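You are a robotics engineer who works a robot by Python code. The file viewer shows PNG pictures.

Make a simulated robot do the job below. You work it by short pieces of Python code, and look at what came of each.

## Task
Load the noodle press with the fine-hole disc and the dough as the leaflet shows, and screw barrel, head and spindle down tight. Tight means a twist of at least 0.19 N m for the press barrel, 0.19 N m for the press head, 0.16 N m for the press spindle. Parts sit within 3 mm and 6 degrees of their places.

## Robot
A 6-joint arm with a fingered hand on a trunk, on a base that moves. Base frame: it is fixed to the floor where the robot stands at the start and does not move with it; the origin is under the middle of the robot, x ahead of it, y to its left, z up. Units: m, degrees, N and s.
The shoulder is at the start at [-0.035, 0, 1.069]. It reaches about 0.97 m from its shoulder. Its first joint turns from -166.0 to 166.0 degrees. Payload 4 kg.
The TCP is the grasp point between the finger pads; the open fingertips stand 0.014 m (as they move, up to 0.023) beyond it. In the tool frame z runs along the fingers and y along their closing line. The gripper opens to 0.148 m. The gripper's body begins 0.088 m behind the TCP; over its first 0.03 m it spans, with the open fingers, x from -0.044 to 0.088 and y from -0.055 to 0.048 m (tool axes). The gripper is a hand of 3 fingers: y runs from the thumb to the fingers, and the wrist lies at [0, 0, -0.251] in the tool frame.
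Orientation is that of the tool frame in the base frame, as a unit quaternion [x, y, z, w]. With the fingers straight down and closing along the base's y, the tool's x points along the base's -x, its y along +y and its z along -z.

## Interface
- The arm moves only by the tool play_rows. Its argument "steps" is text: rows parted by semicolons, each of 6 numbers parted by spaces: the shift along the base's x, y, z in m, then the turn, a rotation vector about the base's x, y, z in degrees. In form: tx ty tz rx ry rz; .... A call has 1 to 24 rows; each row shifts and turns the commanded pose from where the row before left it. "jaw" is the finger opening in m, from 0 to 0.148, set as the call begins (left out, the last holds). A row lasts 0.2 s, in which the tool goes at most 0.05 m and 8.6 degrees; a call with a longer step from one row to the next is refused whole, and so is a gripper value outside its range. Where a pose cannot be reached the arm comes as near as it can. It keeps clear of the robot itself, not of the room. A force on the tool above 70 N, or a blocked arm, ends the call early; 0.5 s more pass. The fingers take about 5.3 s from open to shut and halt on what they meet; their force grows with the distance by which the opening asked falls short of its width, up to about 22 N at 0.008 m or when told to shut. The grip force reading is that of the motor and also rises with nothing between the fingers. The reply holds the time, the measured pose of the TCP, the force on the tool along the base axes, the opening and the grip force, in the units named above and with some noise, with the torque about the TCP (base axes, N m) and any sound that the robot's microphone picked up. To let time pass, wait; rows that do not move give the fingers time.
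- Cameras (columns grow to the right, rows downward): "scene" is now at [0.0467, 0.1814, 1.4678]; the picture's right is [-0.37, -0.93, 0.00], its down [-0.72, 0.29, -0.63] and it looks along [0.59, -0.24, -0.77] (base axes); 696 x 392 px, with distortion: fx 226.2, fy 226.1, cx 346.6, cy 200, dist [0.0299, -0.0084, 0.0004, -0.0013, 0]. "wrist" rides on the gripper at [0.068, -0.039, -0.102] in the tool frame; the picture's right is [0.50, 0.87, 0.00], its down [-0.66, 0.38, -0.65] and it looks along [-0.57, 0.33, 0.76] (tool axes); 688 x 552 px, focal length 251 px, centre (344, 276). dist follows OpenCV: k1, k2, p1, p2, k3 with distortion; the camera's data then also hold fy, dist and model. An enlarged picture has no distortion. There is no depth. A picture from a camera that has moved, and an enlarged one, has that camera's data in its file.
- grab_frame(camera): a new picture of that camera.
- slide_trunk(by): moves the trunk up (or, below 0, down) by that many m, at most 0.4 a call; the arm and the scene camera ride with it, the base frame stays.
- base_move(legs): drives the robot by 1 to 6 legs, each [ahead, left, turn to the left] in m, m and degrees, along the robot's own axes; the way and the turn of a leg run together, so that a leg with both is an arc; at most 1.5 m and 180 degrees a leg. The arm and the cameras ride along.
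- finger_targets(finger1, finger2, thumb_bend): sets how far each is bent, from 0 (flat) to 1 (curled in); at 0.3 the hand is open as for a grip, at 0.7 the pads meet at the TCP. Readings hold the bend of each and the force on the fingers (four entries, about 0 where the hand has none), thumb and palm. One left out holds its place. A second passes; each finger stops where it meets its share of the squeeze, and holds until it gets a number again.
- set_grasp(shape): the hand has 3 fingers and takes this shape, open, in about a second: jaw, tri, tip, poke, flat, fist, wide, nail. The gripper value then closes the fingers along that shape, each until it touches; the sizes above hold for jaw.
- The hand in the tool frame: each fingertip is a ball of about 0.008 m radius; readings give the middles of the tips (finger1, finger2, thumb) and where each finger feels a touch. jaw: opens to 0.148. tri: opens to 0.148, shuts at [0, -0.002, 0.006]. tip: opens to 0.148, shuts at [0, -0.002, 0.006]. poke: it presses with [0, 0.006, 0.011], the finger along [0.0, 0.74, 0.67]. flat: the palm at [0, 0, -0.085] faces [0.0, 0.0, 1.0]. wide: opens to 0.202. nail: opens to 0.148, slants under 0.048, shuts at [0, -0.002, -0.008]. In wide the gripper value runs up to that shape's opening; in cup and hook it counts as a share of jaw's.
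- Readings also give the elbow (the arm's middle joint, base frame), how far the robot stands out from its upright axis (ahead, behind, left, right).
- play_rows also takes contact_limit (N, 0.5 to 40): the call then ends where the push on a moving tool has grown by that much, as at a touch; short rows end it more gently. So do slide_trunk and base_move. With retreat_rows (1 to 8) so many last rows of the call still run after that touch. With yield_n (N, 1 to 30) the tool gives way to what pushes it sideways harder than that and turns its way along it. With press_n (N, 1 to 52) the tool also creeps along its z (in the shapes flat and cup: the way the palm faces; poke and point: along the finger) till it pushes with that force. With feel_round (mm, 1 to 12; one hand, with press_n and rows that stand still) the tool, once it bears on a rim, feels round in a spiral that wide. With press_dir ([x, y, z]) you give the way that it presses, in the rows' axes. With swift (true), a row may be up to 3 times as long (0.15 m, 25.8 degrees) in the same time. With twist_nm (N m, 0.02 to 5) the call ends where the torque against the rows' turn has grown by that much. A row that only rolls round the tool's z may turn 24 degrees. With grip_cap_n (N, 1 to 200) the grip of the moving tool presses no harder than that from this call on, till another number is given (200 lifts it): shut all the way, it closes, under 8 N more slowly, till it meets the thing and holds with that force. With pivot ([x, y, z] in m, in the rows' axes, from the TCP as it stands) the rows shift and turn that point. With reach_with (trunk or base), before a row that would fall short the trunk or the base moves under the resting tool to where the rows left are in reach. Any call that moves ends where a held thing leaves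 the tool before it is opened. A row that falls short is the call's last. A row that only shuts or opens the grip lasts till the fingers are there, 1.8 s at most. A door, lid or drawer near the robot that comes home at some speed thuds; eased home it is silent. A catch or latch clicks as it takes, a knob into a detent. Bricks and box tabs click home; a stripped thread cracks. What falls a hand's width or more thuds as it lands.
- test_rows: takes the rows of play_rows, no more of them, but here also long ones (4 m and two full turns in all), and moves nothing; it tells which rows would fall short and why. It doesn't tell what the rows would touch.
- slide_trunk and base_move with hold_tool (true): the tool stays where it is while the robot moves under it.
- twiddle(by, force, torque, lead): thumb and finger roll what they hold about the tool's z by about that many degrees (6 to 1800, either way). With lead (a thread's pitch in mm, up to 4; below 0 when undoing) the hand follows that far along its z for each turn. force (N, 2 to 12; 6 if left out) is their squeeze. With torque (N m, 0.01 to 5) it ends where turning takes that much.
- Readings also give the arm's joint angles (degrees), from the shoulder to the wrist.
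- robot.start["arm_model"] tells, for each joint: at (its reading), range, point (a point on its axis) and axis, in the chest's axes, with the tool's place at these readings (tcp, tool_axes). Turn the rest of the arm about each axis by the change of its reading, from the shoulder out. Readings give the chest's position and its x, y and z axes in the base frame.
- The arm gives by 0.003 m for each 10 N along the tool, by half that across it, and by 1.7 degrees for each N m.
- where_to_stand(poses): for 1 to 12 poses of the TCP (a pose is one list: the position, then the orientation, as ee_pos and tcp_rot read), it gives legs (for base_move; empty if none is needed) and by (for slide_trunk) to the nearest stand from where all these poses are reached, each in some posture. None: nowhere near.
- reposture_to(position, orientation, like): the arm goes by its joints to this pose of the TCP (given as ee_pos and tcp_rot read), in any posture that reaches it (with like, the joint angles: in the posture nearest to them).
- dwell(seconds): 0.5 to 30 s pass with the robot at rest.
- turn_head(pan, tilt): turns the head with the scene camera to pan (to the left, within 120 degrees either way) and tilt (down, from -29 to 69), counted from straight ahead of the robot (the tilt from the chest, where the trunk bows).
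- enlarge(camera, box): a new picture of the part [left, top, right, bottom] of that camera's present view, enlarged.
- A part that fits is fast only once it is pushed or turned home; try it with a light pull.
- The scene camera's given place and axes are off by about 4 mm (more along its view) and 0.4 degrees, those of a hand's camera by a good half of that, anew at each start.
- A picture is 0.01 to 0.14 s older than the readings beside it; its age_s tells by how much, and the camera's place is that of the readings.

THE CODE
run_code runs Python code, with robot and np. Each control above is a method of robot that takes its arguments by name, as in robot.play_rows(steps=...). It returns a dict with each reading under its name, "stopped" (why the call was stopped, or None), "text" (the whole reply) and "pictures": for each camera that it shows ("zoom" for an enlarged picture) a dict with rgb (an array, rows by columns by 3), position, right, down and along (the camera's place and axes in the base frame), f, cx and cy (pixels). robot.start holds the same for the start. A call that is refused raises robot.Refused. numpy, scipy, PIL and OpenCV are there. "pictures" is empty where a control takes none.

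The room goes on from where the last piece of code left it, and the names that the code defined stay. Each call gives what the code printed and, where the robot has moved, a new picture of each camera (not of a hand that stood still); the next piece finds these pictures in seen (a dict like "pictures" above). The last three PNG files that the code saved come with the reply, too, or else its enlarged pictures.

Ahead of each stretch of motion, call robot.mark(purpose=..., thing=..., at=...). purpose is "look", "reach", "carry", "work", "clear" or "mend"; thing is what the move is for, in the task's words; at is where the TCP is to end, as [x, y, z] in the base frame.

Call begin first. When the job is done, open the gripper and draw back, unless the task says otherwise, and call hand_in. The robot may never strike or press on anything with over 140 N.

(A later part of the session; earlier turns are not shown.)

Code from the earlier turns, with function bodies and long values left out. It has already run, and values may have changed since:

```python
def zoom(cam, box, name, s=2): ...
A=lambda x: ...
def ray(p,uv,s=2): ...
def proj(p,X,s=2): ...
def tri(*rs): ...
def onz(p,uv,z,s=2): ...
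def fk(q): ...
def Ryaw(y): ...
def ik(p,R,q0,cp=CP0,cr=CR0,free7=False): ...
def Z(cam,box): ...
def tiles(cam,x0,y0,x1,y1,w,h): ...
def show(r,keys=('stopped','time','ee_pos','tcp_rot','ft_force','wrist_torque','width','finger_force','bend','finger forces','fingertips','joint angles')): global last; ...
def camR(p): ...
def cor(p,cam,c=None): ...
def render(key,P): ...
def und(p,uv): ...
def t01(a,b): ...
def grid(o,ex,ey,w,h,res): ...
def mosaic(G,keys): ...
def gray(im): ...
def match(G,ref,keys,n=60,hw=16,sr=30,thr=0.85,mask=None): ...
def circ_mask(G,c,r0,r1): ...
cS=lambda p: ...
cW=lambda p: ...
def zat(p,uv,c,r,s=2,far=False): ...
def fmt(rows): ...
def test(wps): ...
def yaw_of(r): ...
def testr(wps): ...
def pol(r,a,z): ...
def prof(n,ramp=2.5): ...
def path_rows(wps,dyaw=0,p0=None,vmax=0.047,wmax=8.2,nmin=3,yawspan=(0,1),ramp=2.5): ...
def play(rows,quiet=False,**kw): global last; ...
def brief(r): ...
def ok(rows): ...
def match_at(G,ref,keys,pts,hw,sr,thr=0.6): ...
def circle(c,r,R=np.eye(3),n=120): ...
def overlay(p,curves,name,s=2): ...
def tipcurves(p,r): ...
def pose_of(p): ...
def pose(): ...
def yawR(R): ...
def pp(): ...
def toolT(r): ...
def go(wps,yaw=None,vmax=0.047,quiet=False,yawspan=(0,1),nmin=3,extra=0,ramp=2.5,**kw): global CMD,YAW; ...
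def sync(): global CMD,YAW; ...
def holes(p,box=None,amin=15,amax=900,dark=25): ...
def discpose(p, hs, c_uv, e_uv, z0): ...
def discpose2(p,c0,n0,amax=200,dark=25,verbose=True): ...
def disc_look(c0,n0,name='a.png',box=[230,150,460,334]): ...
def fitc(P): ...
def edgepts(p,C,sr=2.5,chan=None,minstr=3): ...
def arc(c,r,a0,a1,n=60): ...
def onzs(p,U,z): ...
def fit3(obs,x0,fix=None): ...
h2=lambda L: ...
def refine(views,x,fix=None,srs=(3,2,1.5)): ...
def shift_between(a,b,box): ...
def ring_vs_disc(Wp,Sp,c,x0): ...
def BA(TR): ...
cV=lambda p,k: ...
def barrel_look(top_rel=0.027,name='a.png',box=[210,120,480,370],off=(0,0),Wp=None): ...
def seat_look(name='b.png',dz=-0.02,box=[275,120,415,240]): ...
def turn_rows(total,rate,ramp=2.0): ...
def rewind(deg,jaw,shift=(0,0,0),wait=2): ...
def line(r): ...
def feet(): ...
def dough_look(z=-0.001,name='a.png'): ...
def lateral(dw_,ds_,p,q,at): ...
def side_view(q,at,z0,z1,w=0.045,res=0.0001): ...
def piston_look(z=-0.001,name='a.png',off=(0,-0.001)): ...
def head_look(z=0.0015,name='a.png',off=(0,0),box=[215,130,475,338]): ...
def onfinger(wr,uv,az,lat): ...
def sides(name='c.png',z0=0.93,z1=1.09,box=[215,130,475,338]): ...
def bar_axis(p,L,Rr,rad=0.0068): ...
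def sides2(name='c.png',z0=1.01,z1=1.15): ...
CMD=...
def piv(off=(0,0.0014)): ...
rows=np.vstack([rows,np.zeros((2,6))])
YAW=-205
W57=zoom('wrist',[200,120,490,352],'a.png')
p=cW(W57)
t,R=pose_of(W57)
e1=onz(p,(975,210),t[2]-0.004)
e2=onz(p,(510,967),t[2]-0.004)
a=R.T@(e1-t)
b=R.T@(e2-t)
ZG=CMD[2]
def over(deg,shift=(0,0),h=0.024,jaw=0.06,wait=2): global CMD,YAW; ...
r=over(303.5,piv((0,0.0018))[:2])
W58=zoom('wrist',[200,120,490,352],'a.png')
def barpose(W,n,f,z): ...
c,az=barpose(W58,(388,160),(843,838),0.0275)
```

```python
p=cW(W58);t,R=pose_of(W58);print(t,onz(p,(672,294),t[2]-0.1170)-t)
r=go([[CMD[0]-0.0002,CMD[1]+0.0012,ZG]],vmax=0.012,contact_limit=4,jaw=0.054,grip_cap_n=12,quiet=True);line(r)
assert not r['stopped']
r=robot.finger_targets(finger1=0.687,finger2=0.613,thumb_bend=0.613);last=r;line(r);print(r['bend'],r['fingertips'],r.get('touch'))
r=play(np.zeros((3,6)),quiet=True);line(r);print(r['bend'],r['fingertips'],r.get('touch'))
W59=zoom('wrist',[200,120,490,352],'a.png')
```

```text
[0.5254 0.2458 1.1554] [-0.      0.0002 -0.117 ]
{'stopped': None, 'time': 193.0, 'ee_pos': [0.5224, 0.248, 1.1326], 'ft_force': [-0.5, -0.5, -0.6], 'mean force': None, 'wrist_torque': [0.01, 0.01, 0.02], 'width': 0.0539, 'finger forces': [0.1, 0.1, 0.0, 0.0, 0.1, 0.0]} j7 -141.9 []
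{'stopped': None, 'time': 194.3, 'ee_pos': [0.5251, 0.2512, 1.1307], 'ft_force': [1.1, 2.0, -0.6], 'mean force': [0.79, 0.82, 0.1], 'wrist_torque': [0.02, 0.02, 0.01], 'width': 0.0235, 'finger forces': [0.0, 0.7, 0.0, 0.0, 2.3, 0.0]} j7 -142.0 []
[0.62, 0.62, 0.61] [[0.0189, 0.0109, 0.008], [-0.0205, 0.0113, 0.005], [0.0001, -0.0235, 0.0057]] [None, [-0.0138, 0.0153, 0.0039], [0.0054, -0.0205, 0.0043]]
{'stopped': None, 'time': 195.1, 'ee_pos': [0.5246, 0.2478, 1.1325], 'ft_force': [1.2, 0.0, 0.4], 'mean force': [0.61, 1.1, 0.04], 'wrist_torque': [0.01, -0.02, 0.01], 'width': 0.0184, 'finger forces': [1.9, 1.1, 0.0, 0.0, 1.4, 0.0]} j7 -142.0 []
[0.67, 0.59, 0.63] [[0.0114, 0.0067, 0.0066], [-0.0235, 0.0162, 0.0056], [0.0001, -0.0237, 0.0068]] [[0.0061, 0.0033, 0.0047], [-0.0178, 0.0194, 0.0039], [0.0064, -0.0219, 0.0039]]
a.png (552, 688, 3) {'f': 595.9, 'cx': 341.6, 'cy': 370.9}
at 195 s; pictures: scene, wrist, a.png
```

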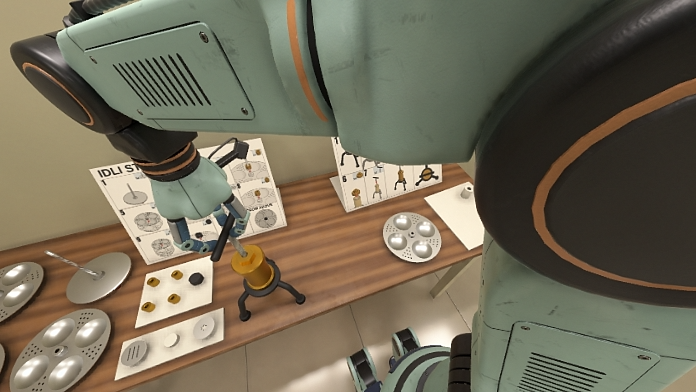

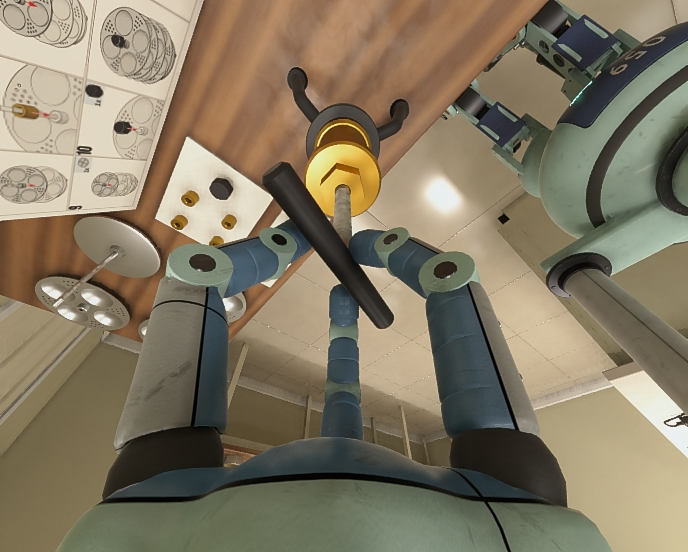

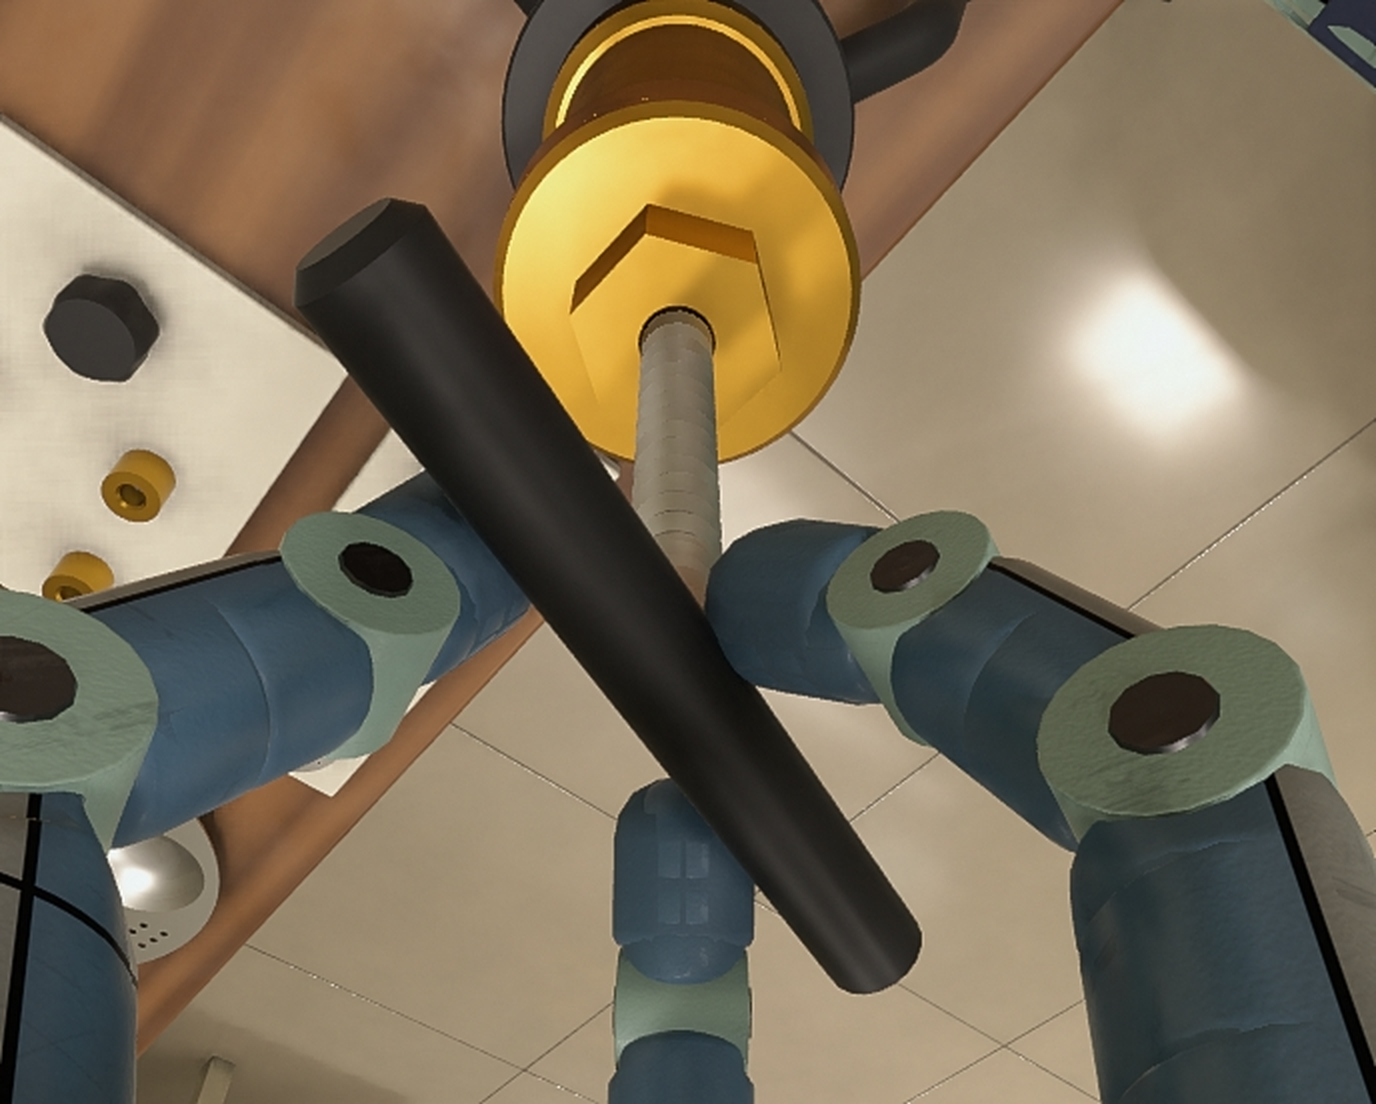

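```python
def stroke(deg,rate=16,tw=0.12):
    global CMD,YAW
    rows=turn_rows(deg,rate);rows[:,2]=rows[:,5]/360*0.0052
    if len(rows)<=22: rows=np.vstack([rows,np.zeros((2,6))])
    j0=last['joint angles'][6]
    r=play(rows,twist_nm=tw,quiet=True);line(r);print(r.get('touch'))
    d=-(r['joint angles'][6]-j0) if r['stopped'] else deg
    YAW+=d;CMD=CMD+A([0,0,d/360*0.0052]);print('turned',d,CMD,YAW,feet())
    return r
r=stroke(-303)
sides2()
W60=zoom('wrist',[200,120,490,352],'a.png')
```

```text
{'stopped': None, 'time': 199.8, 'ee_pos': [0.5237, 0.2482, 1.1286], 'ft_force': [1.7, -1.5, 0.5], 'mean force': [1.65, -1.15, 0.35], 'wrist_torque': [0.01, 0.0, 0.01], 'width': 0.0184, 'finger forces': [4.3, 0.3, 0.0, 0.0, 2.1, 0.1]} j7 161.2 []
[[0.0066, 0.0025, 0.0052], None, [0.0051, -0.0228, 0.0031]]
turned -303 [0.5228 0.2495 1.128 ] -205.0965436212723 [-0.2  1.  -0.2  1. ]
[ 0.3874 -0.9219  0.    ] [-0.0731  0.9973  0.    ]
a.png (552, 688, 3) {'f': 595.9, 'cx': 341.6, 'cy': 370.9}
at 200 s; pictures: scene, wrist, c.png, a.png
```

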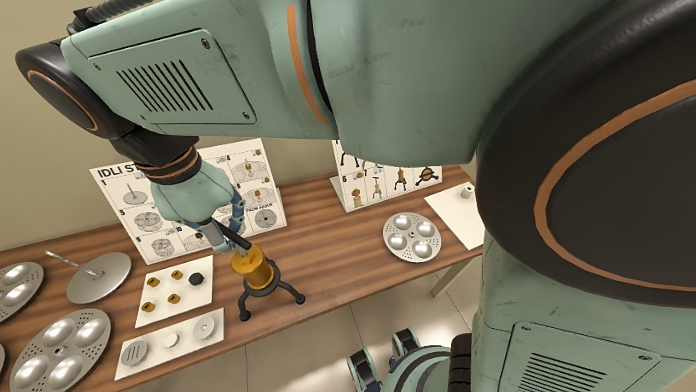

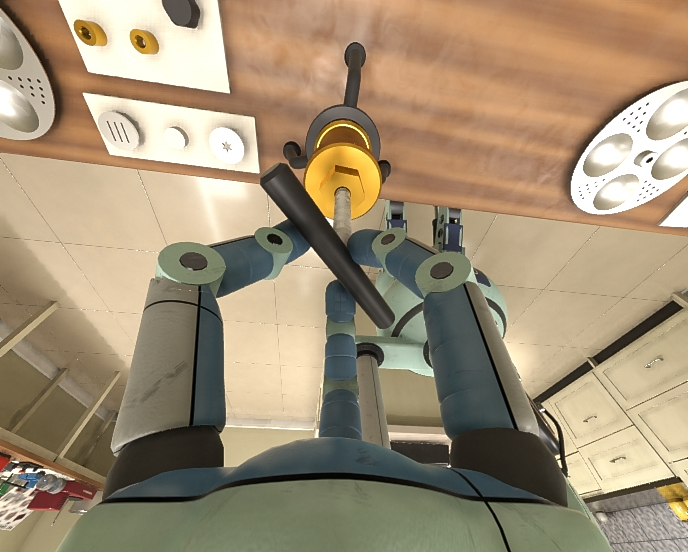

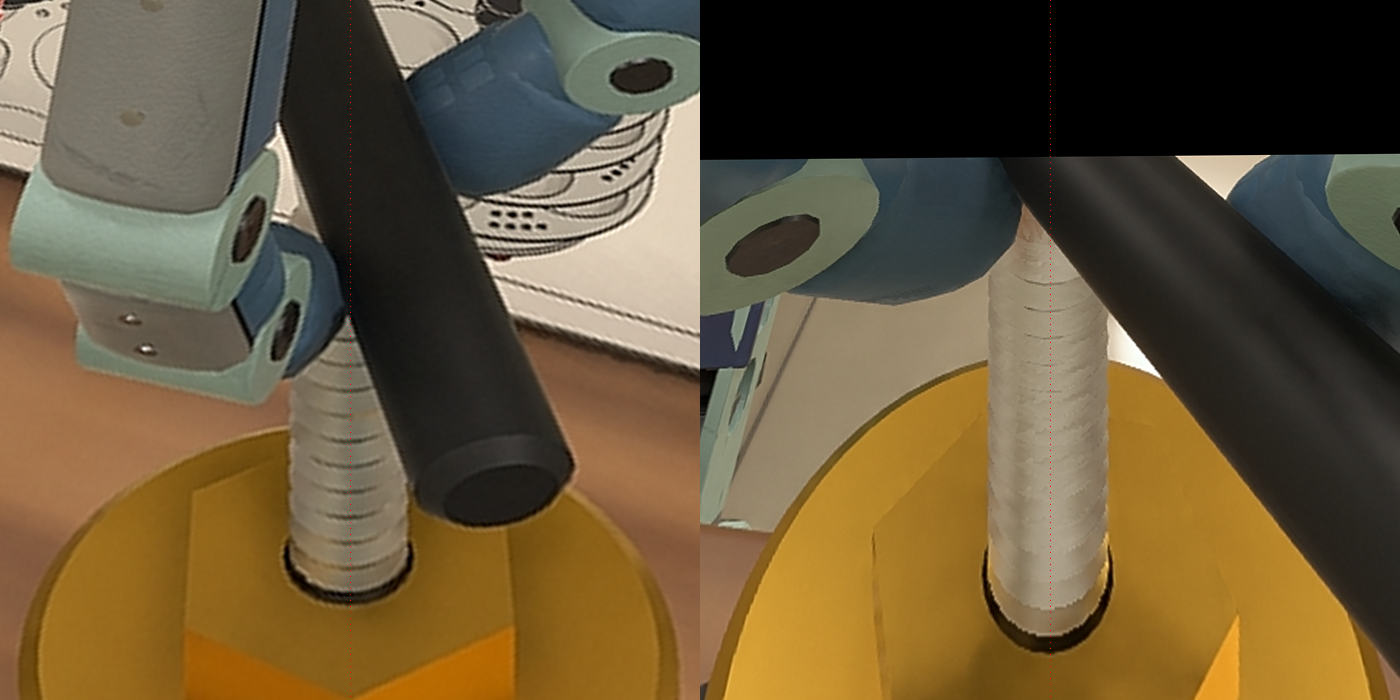

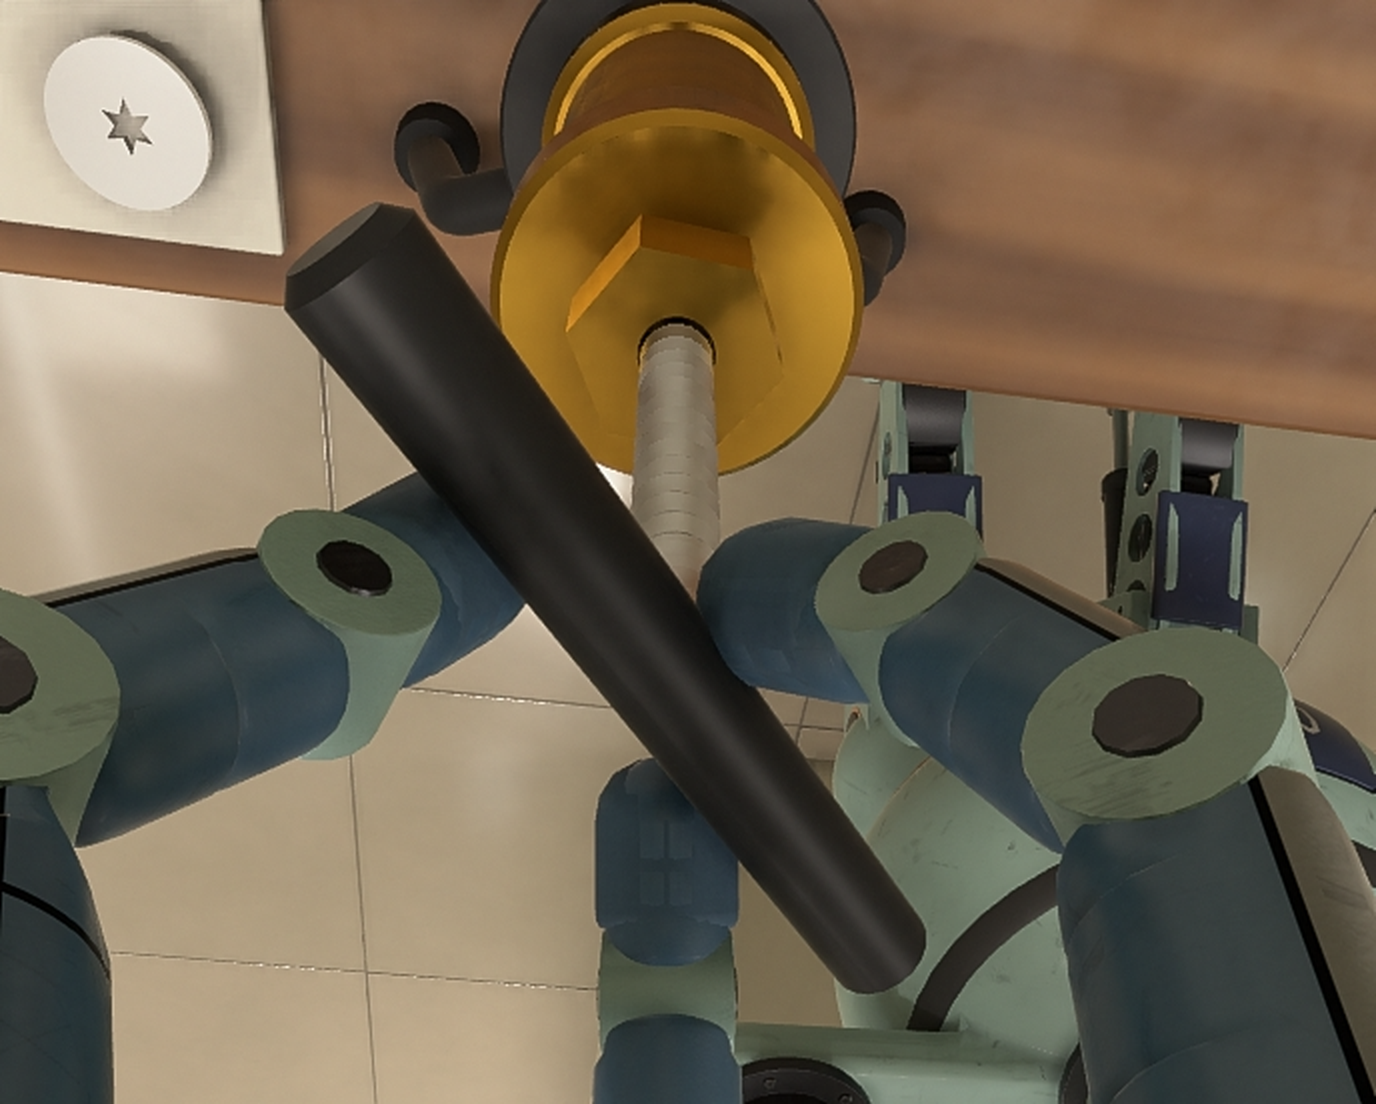

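```python
c,az=barpose(W60,(333,240),(878,960),0.004)
ZG=CMD[2]
r=over(300+(-60-az),(0.0005,0),h=0.023,jaw=0.056)
W61=zoom('wrist',[200,100,490,372],'a.png');print(r['fingertips'])
```

```text
centre tool [-0.002   0.0014  0.004 ] base [-0.0024 -0.0005 -0.004 ] len 0.11206388238951878 az -60.487869429102425
{'stopped': None, 'time': 205.1, 'ee_pos': [0.5236, 0.2491, 1.1505], 'ft_force': [0.0, -0.6, 0.6], 'mean force': None, 'wrist_torque': [0.04, 0.0, 0.0], 'width': 0.0558, 'finger forces': [0.0, 0.0, 0.0, 0.1, 0.0, 0.0]} j7 -139.5 []
a.png (552, 688, 3) {'f': 509.8, 'cx': 342.0, 'cy': 357.2}
[[0.0308, 0.0183, 0.0058], [-0.0314, 0.0174, 0.0065], [-0.0003, -0.0359, 0.006]]
at 205 s; pictures: scene, wrist, a.png
```

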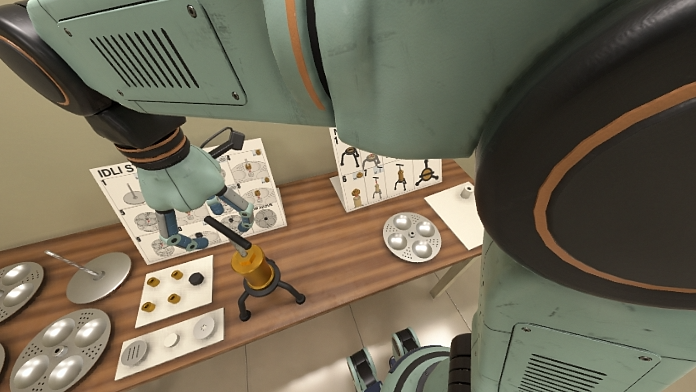

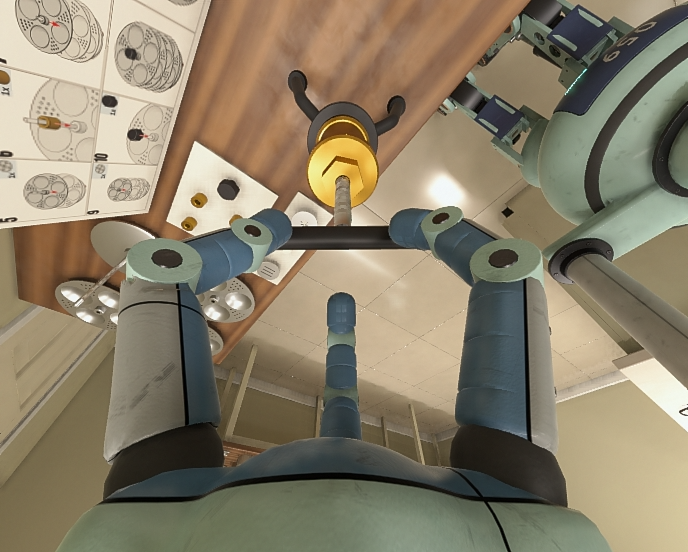

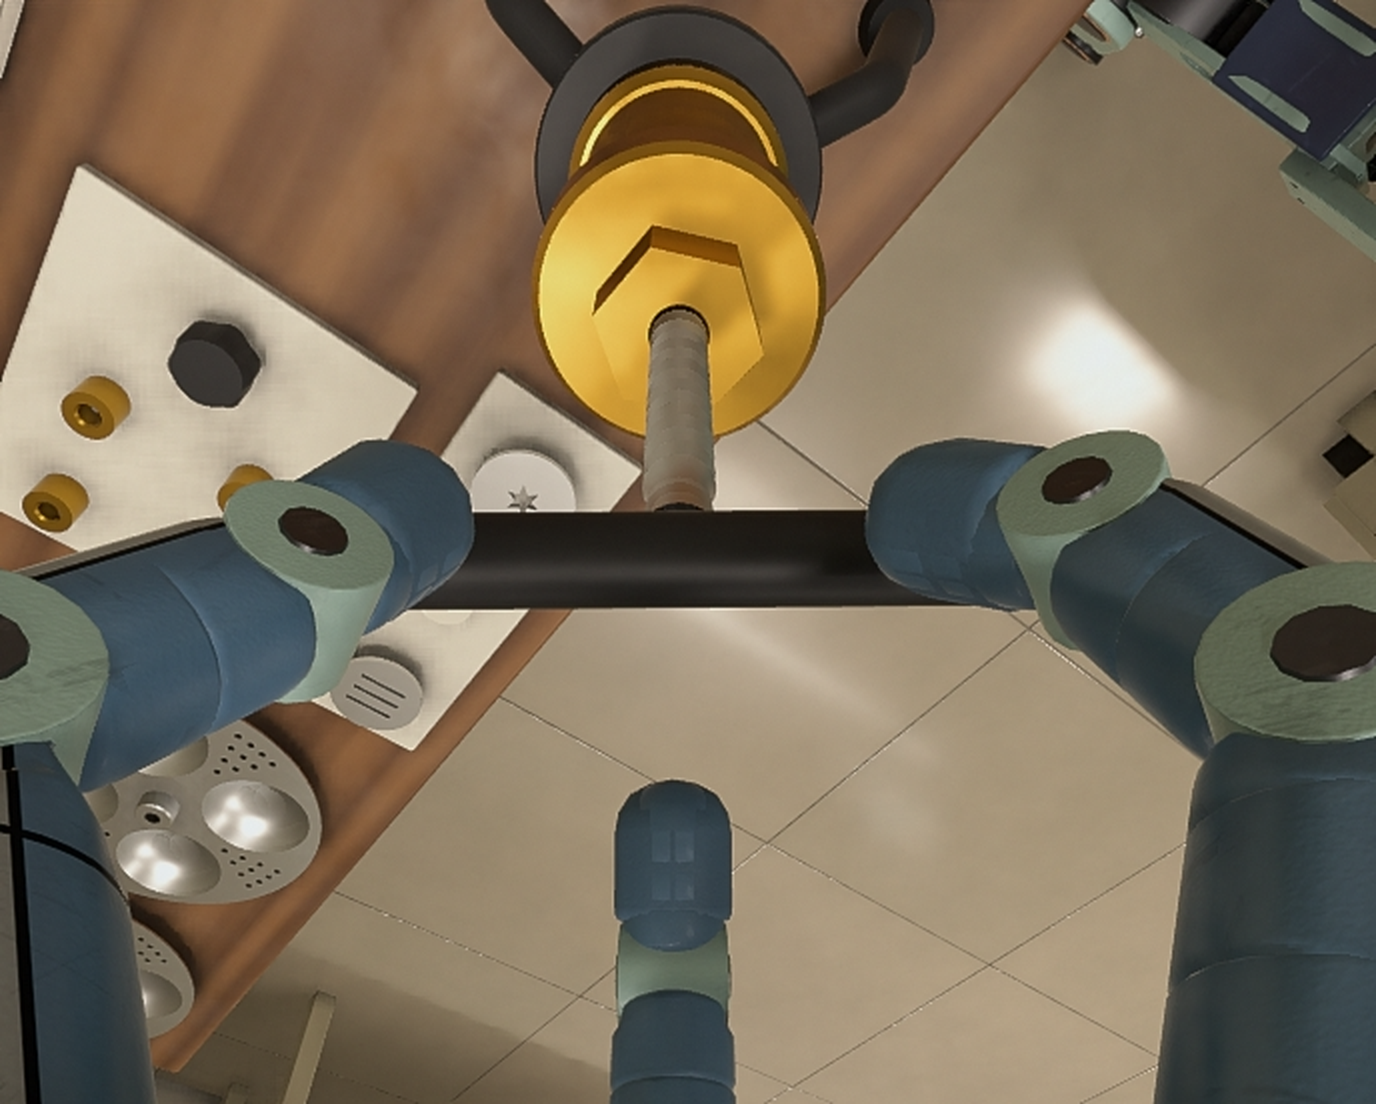

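```python
p=cW(W61);t,R=pose_of(W61);c=onz(p,(680,559),t[2]-0.027)-t;print(R.T@c,c)
assert np.linalg.norm(c[:2])<0.0028
r=go([[CMD[0]+0.3*c[0],CMD[1]+0.3*c[1],ZG]],vmax=0.012,contact_limit=4,quiet=True);line(r)
assert not r['stopped']
r=robot.finger_targets(finger1=0.613,finger2=0.689,thumb_bend=0.613);last=r
r=play(np.zeros((2,6)),quiet=True);line(r);print(r['bend'],r.get('touch'))
r=stroke(-301,rate=14.5)
W62=zoom('wrist',[200,100,490,372],'a.png')
```

```text
[0.0001 0.0013 0.027 ] [-0.0012 -0.0004 -0.027 ]
{'stopped': None, 'time': 206.5, 'ee_pos': [0.522, 0.2503, 1.128], 'ft_force': [0.9, 0.0, 0.5], 'mean force': None, 'wrist_torque': [-0.01, -0.01, 0.03], 'width': 0.0558, 'finger forces': [0.1, 0.0, 0.0, 0.0, 0.0, 0.0]} j7 -139.2 []
{'stopped': None, 'time': 208.6, 'ee_pos': [0.5228, 0.248, 1.1272], 'ft_force': [3.3, -1.4, 0.7], 'mean force': [2.8, -2.6, -0.19], 'wrist_torque': [-0.01, -0.05, -0.01], 'width': 0.0318, 'finger forces': [1.9, 1.5, 0.1, 0.0, 2.6, 0.1]} j7 -139.3 []
[0.58, 0.67, 0.63] [[0.0193, 0.0208, 0.0052], [-0.0046, 0.0033, 0.0063], [-0.006, -0.0215, 0.0039]]
{'stopped': None, 'time': 213.6, 'ee_pos': [0.5238, 0.249, 1.1239], 'ft_force': [2.7, -1.0, 0.5], 'mean force': None, 'wrist_torque': [-0.02, 0.02, 0.02], 'width': 0.0246, 'finger forces': [3.5, 2.3, 0.0, 0.0, 0.6, 0.0]} j7 161.4 []
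[[0.0159, 0.0121, 0.0037], [-0.0062, 0.0036, 0.0053], [-0.0065, -0.0217, 0.0031]]
turned -301 [0.523  0.2493 1.1236] -205.60867419216987 [-0.2  1.  -0.3  1. ]
a.png (552, 688, 3) {'f': 509.8, 'cx': 342.0, 'cy': 357.2}
at 214 s; pictures: scene, wrist, a.png
```

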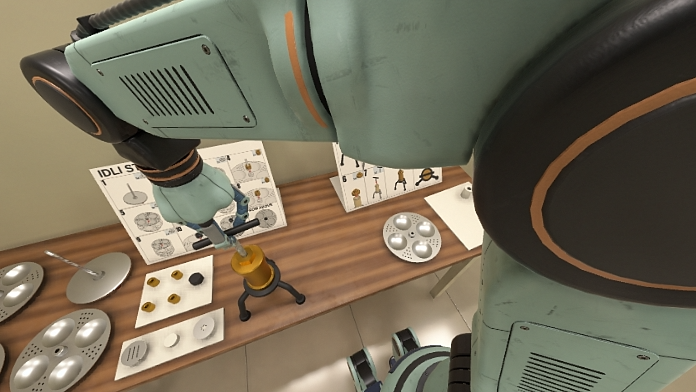

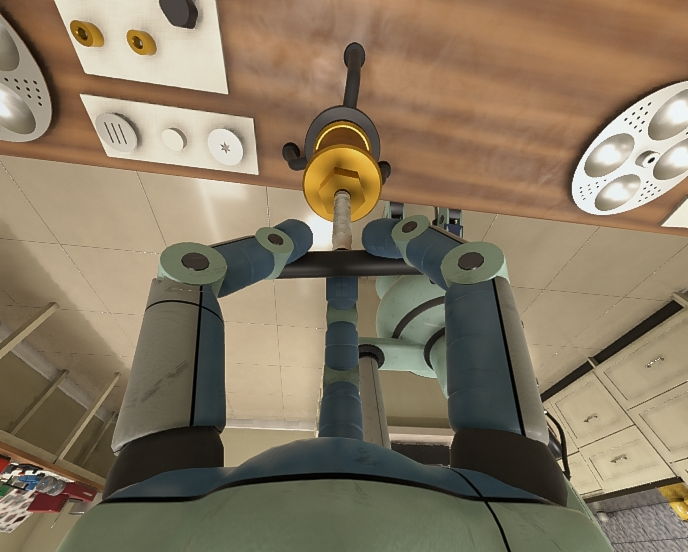

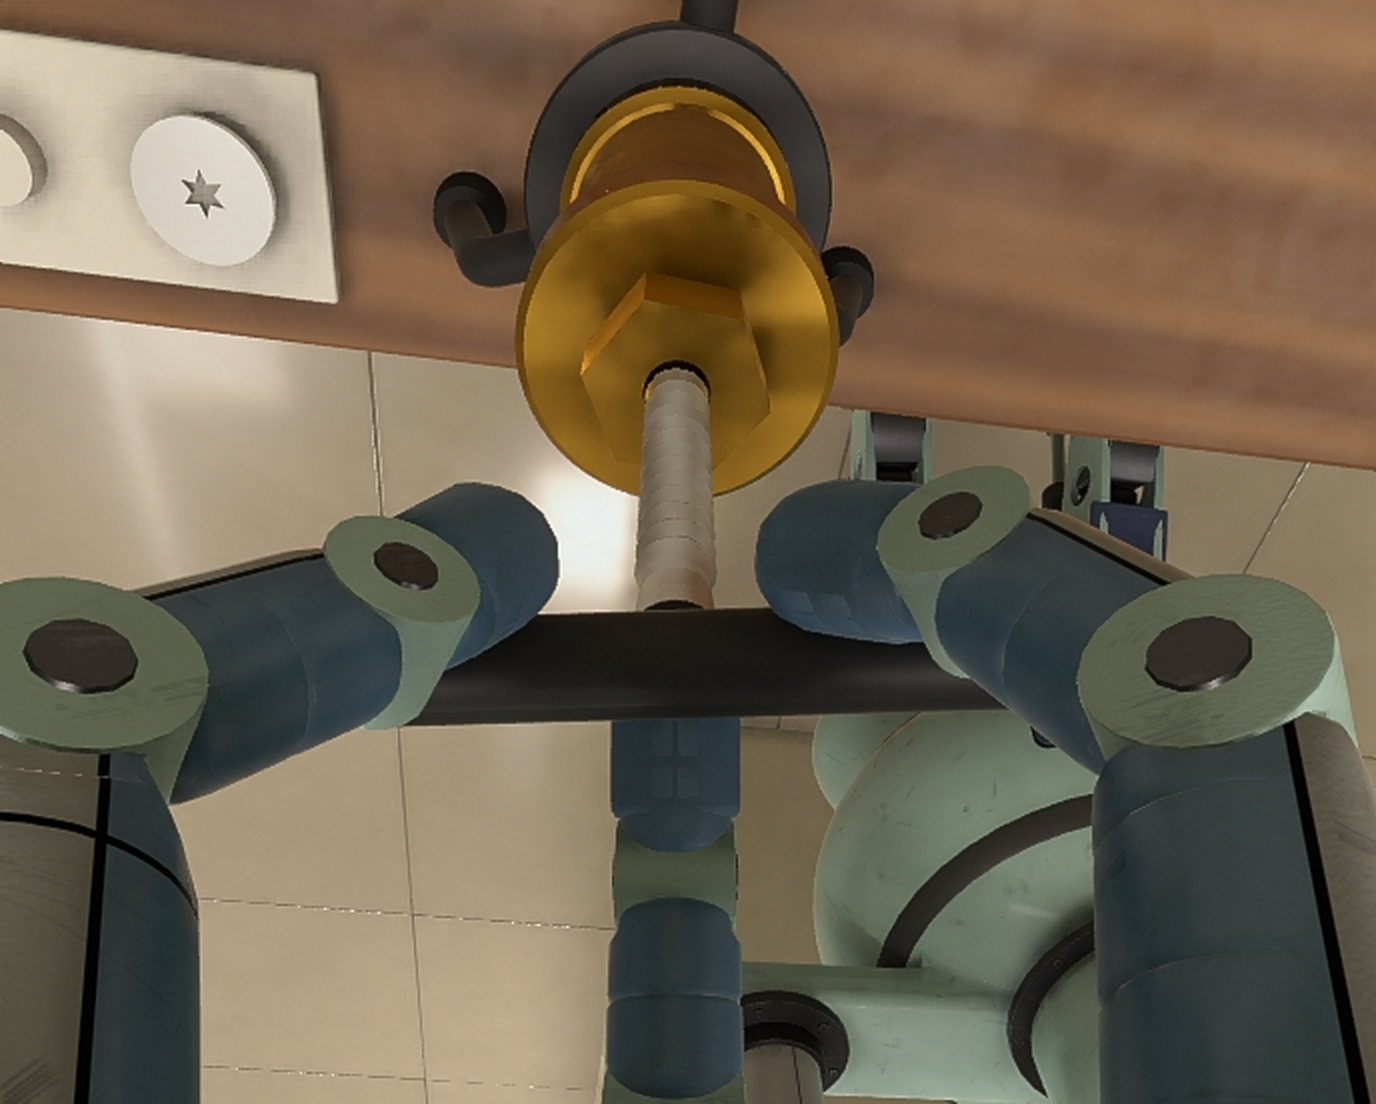

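```python
c,az=barpose(W62,(900,659),(480,669),0.004)
ZG=CMD[2]
r=over(300+(60-az),(0.0006,-0.0004),h=0.023,jaw=0.056)
W63=zoom('wrist',[200,120,490,352],'a.png')
```

```text
centre tool [-0.0006  0.0032  0.004 ] base [-0.0019 -0.0026 -0.004 ] len 0.05492357823079414 az 58.53752423624837
{'stopped': None, 'time': 218.0, 'ee_pos': [0.5229, 0.2495, 1.1465], 'ft_force': [-0.2, -0.7, 1.1], 'mean force': None, 'wrist_torque': [-0.05, -0.03, 0.0], 'width': 0.0551, 'finger forces': [0.1, 0.0, 0.0, 0.0, 0.0, 0.1]} j7 -140.3 []
a.png (552, 688, 3) {'f': 595.9, 'cx': 341.6, 'cy': 370.9}
at 218 s; pictures: scene, wrist, a.png
```

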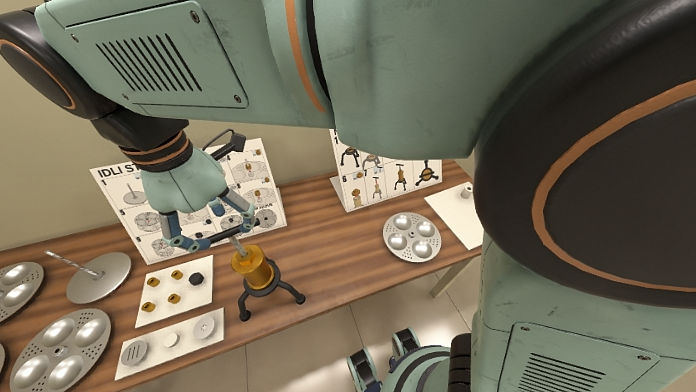

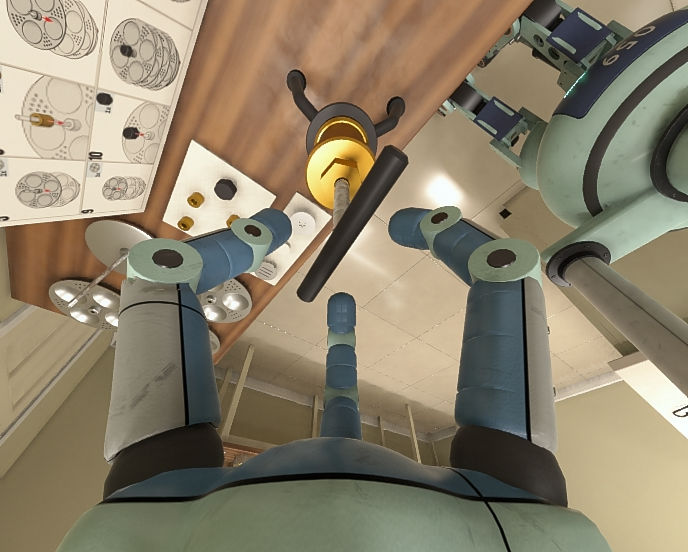

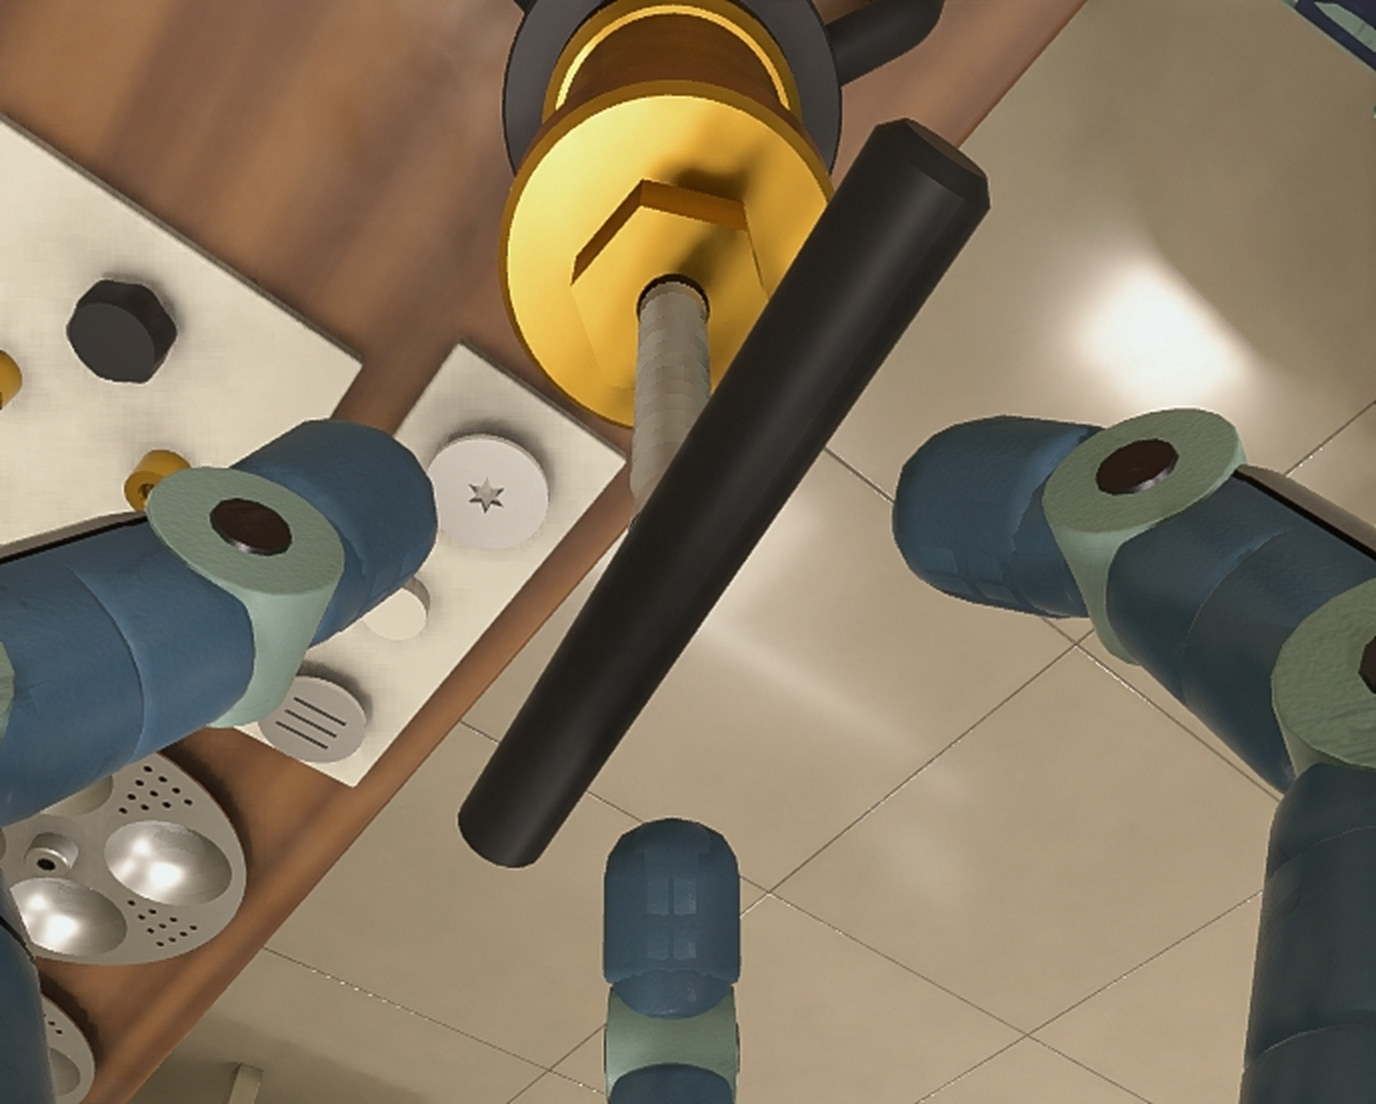

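```python
c,az=barpose(W63,(946,149),(503,838),0.027)
assert np.linalg.norm(c[:2])<0.003 and abs(az)<3
r=go([[CMD[0],CMD[1],ZG]],vmax=0.012,contact_limit=4,quiet=True);line(r)
assert not r['stopped']
r=robot.finger_targets(finger1=0.624,finger2=0.624,thumb_bend=0.692);last=r
r=play(np.zeros((3,6)),quiet=True);line(r);print(r['bend'],r.get('touch'))
r=stroke(-200,rate=10.5,tw=0.12)
W64=zoom('wrist',[200,120,490,352],'a.png')
```

```text
centre tool [-0.0006  0.0017  0.027 ] base [-0.0018  0.0002 -0.027 ] len 0.11062077613061037 az -0.941507324854271
{'stopped': None, 'time': 219.4, 'ee_pos': [0.5238, 0.2489, 1.1235], 'ft_force': [-0.3, -0.3, 0.1], 'mean force': None, 'wrist_torque': [-0.01, 0.01, 0.0], 'width': 0.0551, 'finger forces': [0.0, 0.0, 0.1, 0.0, 0.1, 0.1]} j7 -140.0 []
{'stopped': None, 'time': 221.7, 'ee_pos': [0.5236, 0.2472, 1.1228], 'ft_force': [1.1, 0.4, 0.3], 'mean force': [-0.72, 0.16, -0.06], 'wrist_torque': [0.01, -0.05, 0.03], 'width': 0.0159, 'finger forces': [2.5, 4.5, 0.1, 0.1, 7.6, 0.0]} j7 -140.1 []
[0.62, 0.62, 0.69] [[0.0201, 0.0057, 0.004], [-0.02, 0.0064, 0.0041], [-0.0001, -0.006, 0.0061]]
{'stopped': None, 'time': 226.6, 'ee_pos': [0.5242, 0.2486, 1.1195], 'ft_force': [-1.3, -0.2, 0.3], 'mean force': [-0.5, -0.28, 0.23], 'wrist_torque': [-0.01, 0.02, 0.02], 'width': 0.0166, 'finger forces': [2.3, 4.1, 0.0, 0.0, 7.4, 0.0]} j7 59.7 []
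[[0.0211, 0.0068, 0.0042], [-0.019, 0.0073, 0.0031], [0.0, -0.0062, 0.0069]]
turned -200 [0.5236 0.2489 1.1207] -104.14619842841824 [-0.   0.8 -0.   0.8]
a.png (552, 688, 3) {'f': 595.9, 'cx': 341.6, 'cy': 370.9}
at 227 s; pictures: scene, wrist, a.png
```

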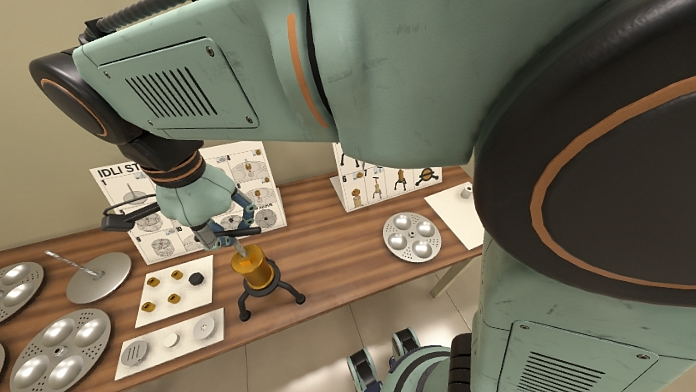

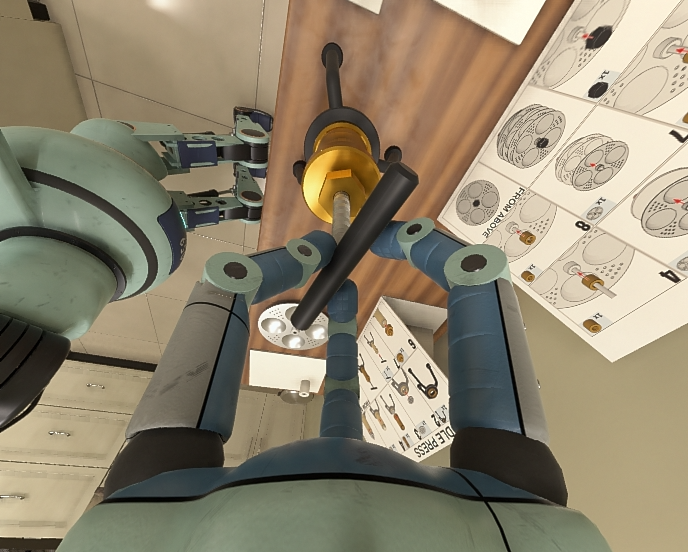

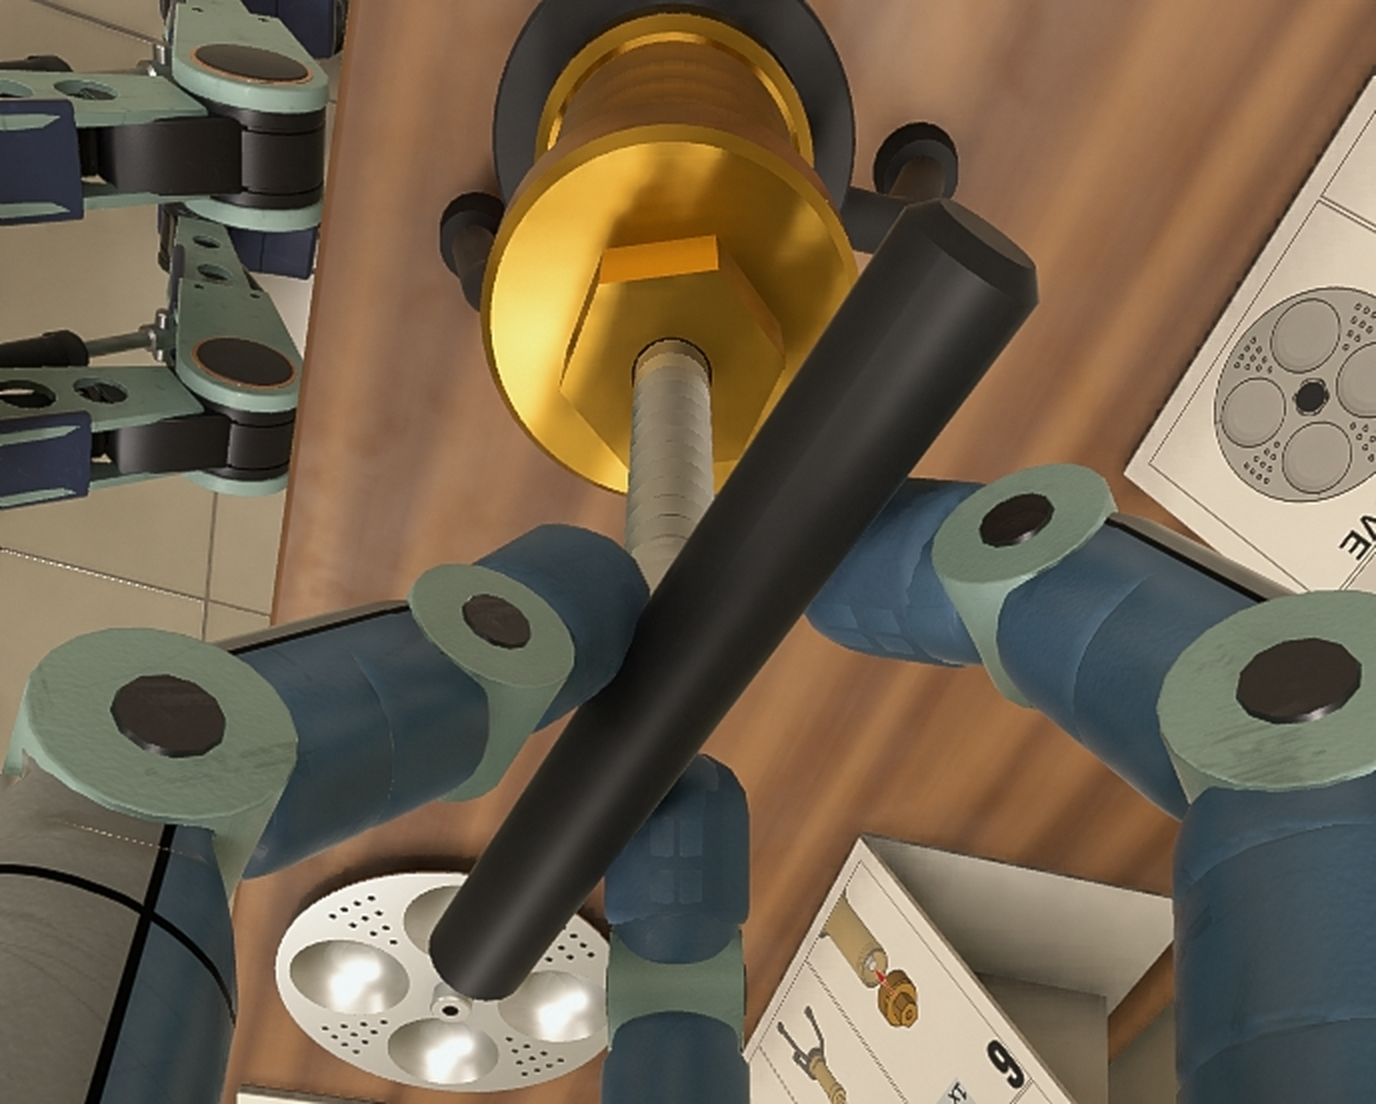

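```python
r=stroke(-102,rate=11,tw=0.12)
W65=zoom('wrist',[200,120,490,352],'a.png')
sides2()
```

```text
{'stopped': None, 'time': 230.1, 'ee_pos': [0.5231, 0.2493, 1.1199], 'ft_force': [-1.0, -0.7, -2.6], 'mean force': [-0.79, -1.15, -0.69], 'wrist_torque': [-0.01, -0.02, 0.05], 'width': 0.017, 'finger forces': [3.0, 5.1, 0.0, 0.1, 6.3, 0.0]} j7 161.8 []
[[0.0203, 0.0066, 0.0056], [-0.019, 0.0067, 0.004], [0.0008, -0.0064, 0.0055]]
turned -102 [0.5236 0.2489 1.1192] -206.14619842841824 [ 0.1  0.8 -0.   0.7]
a.png (552, 688, 3) {'f': 595.9, 'cx': 341.6, 'cy': 370.9}
[ 0.3862 -0.9224  0.    ] [-0.0631  0.998   0.    ]
at 230 s; pictures: scene, wrist, a.png, c.png
```

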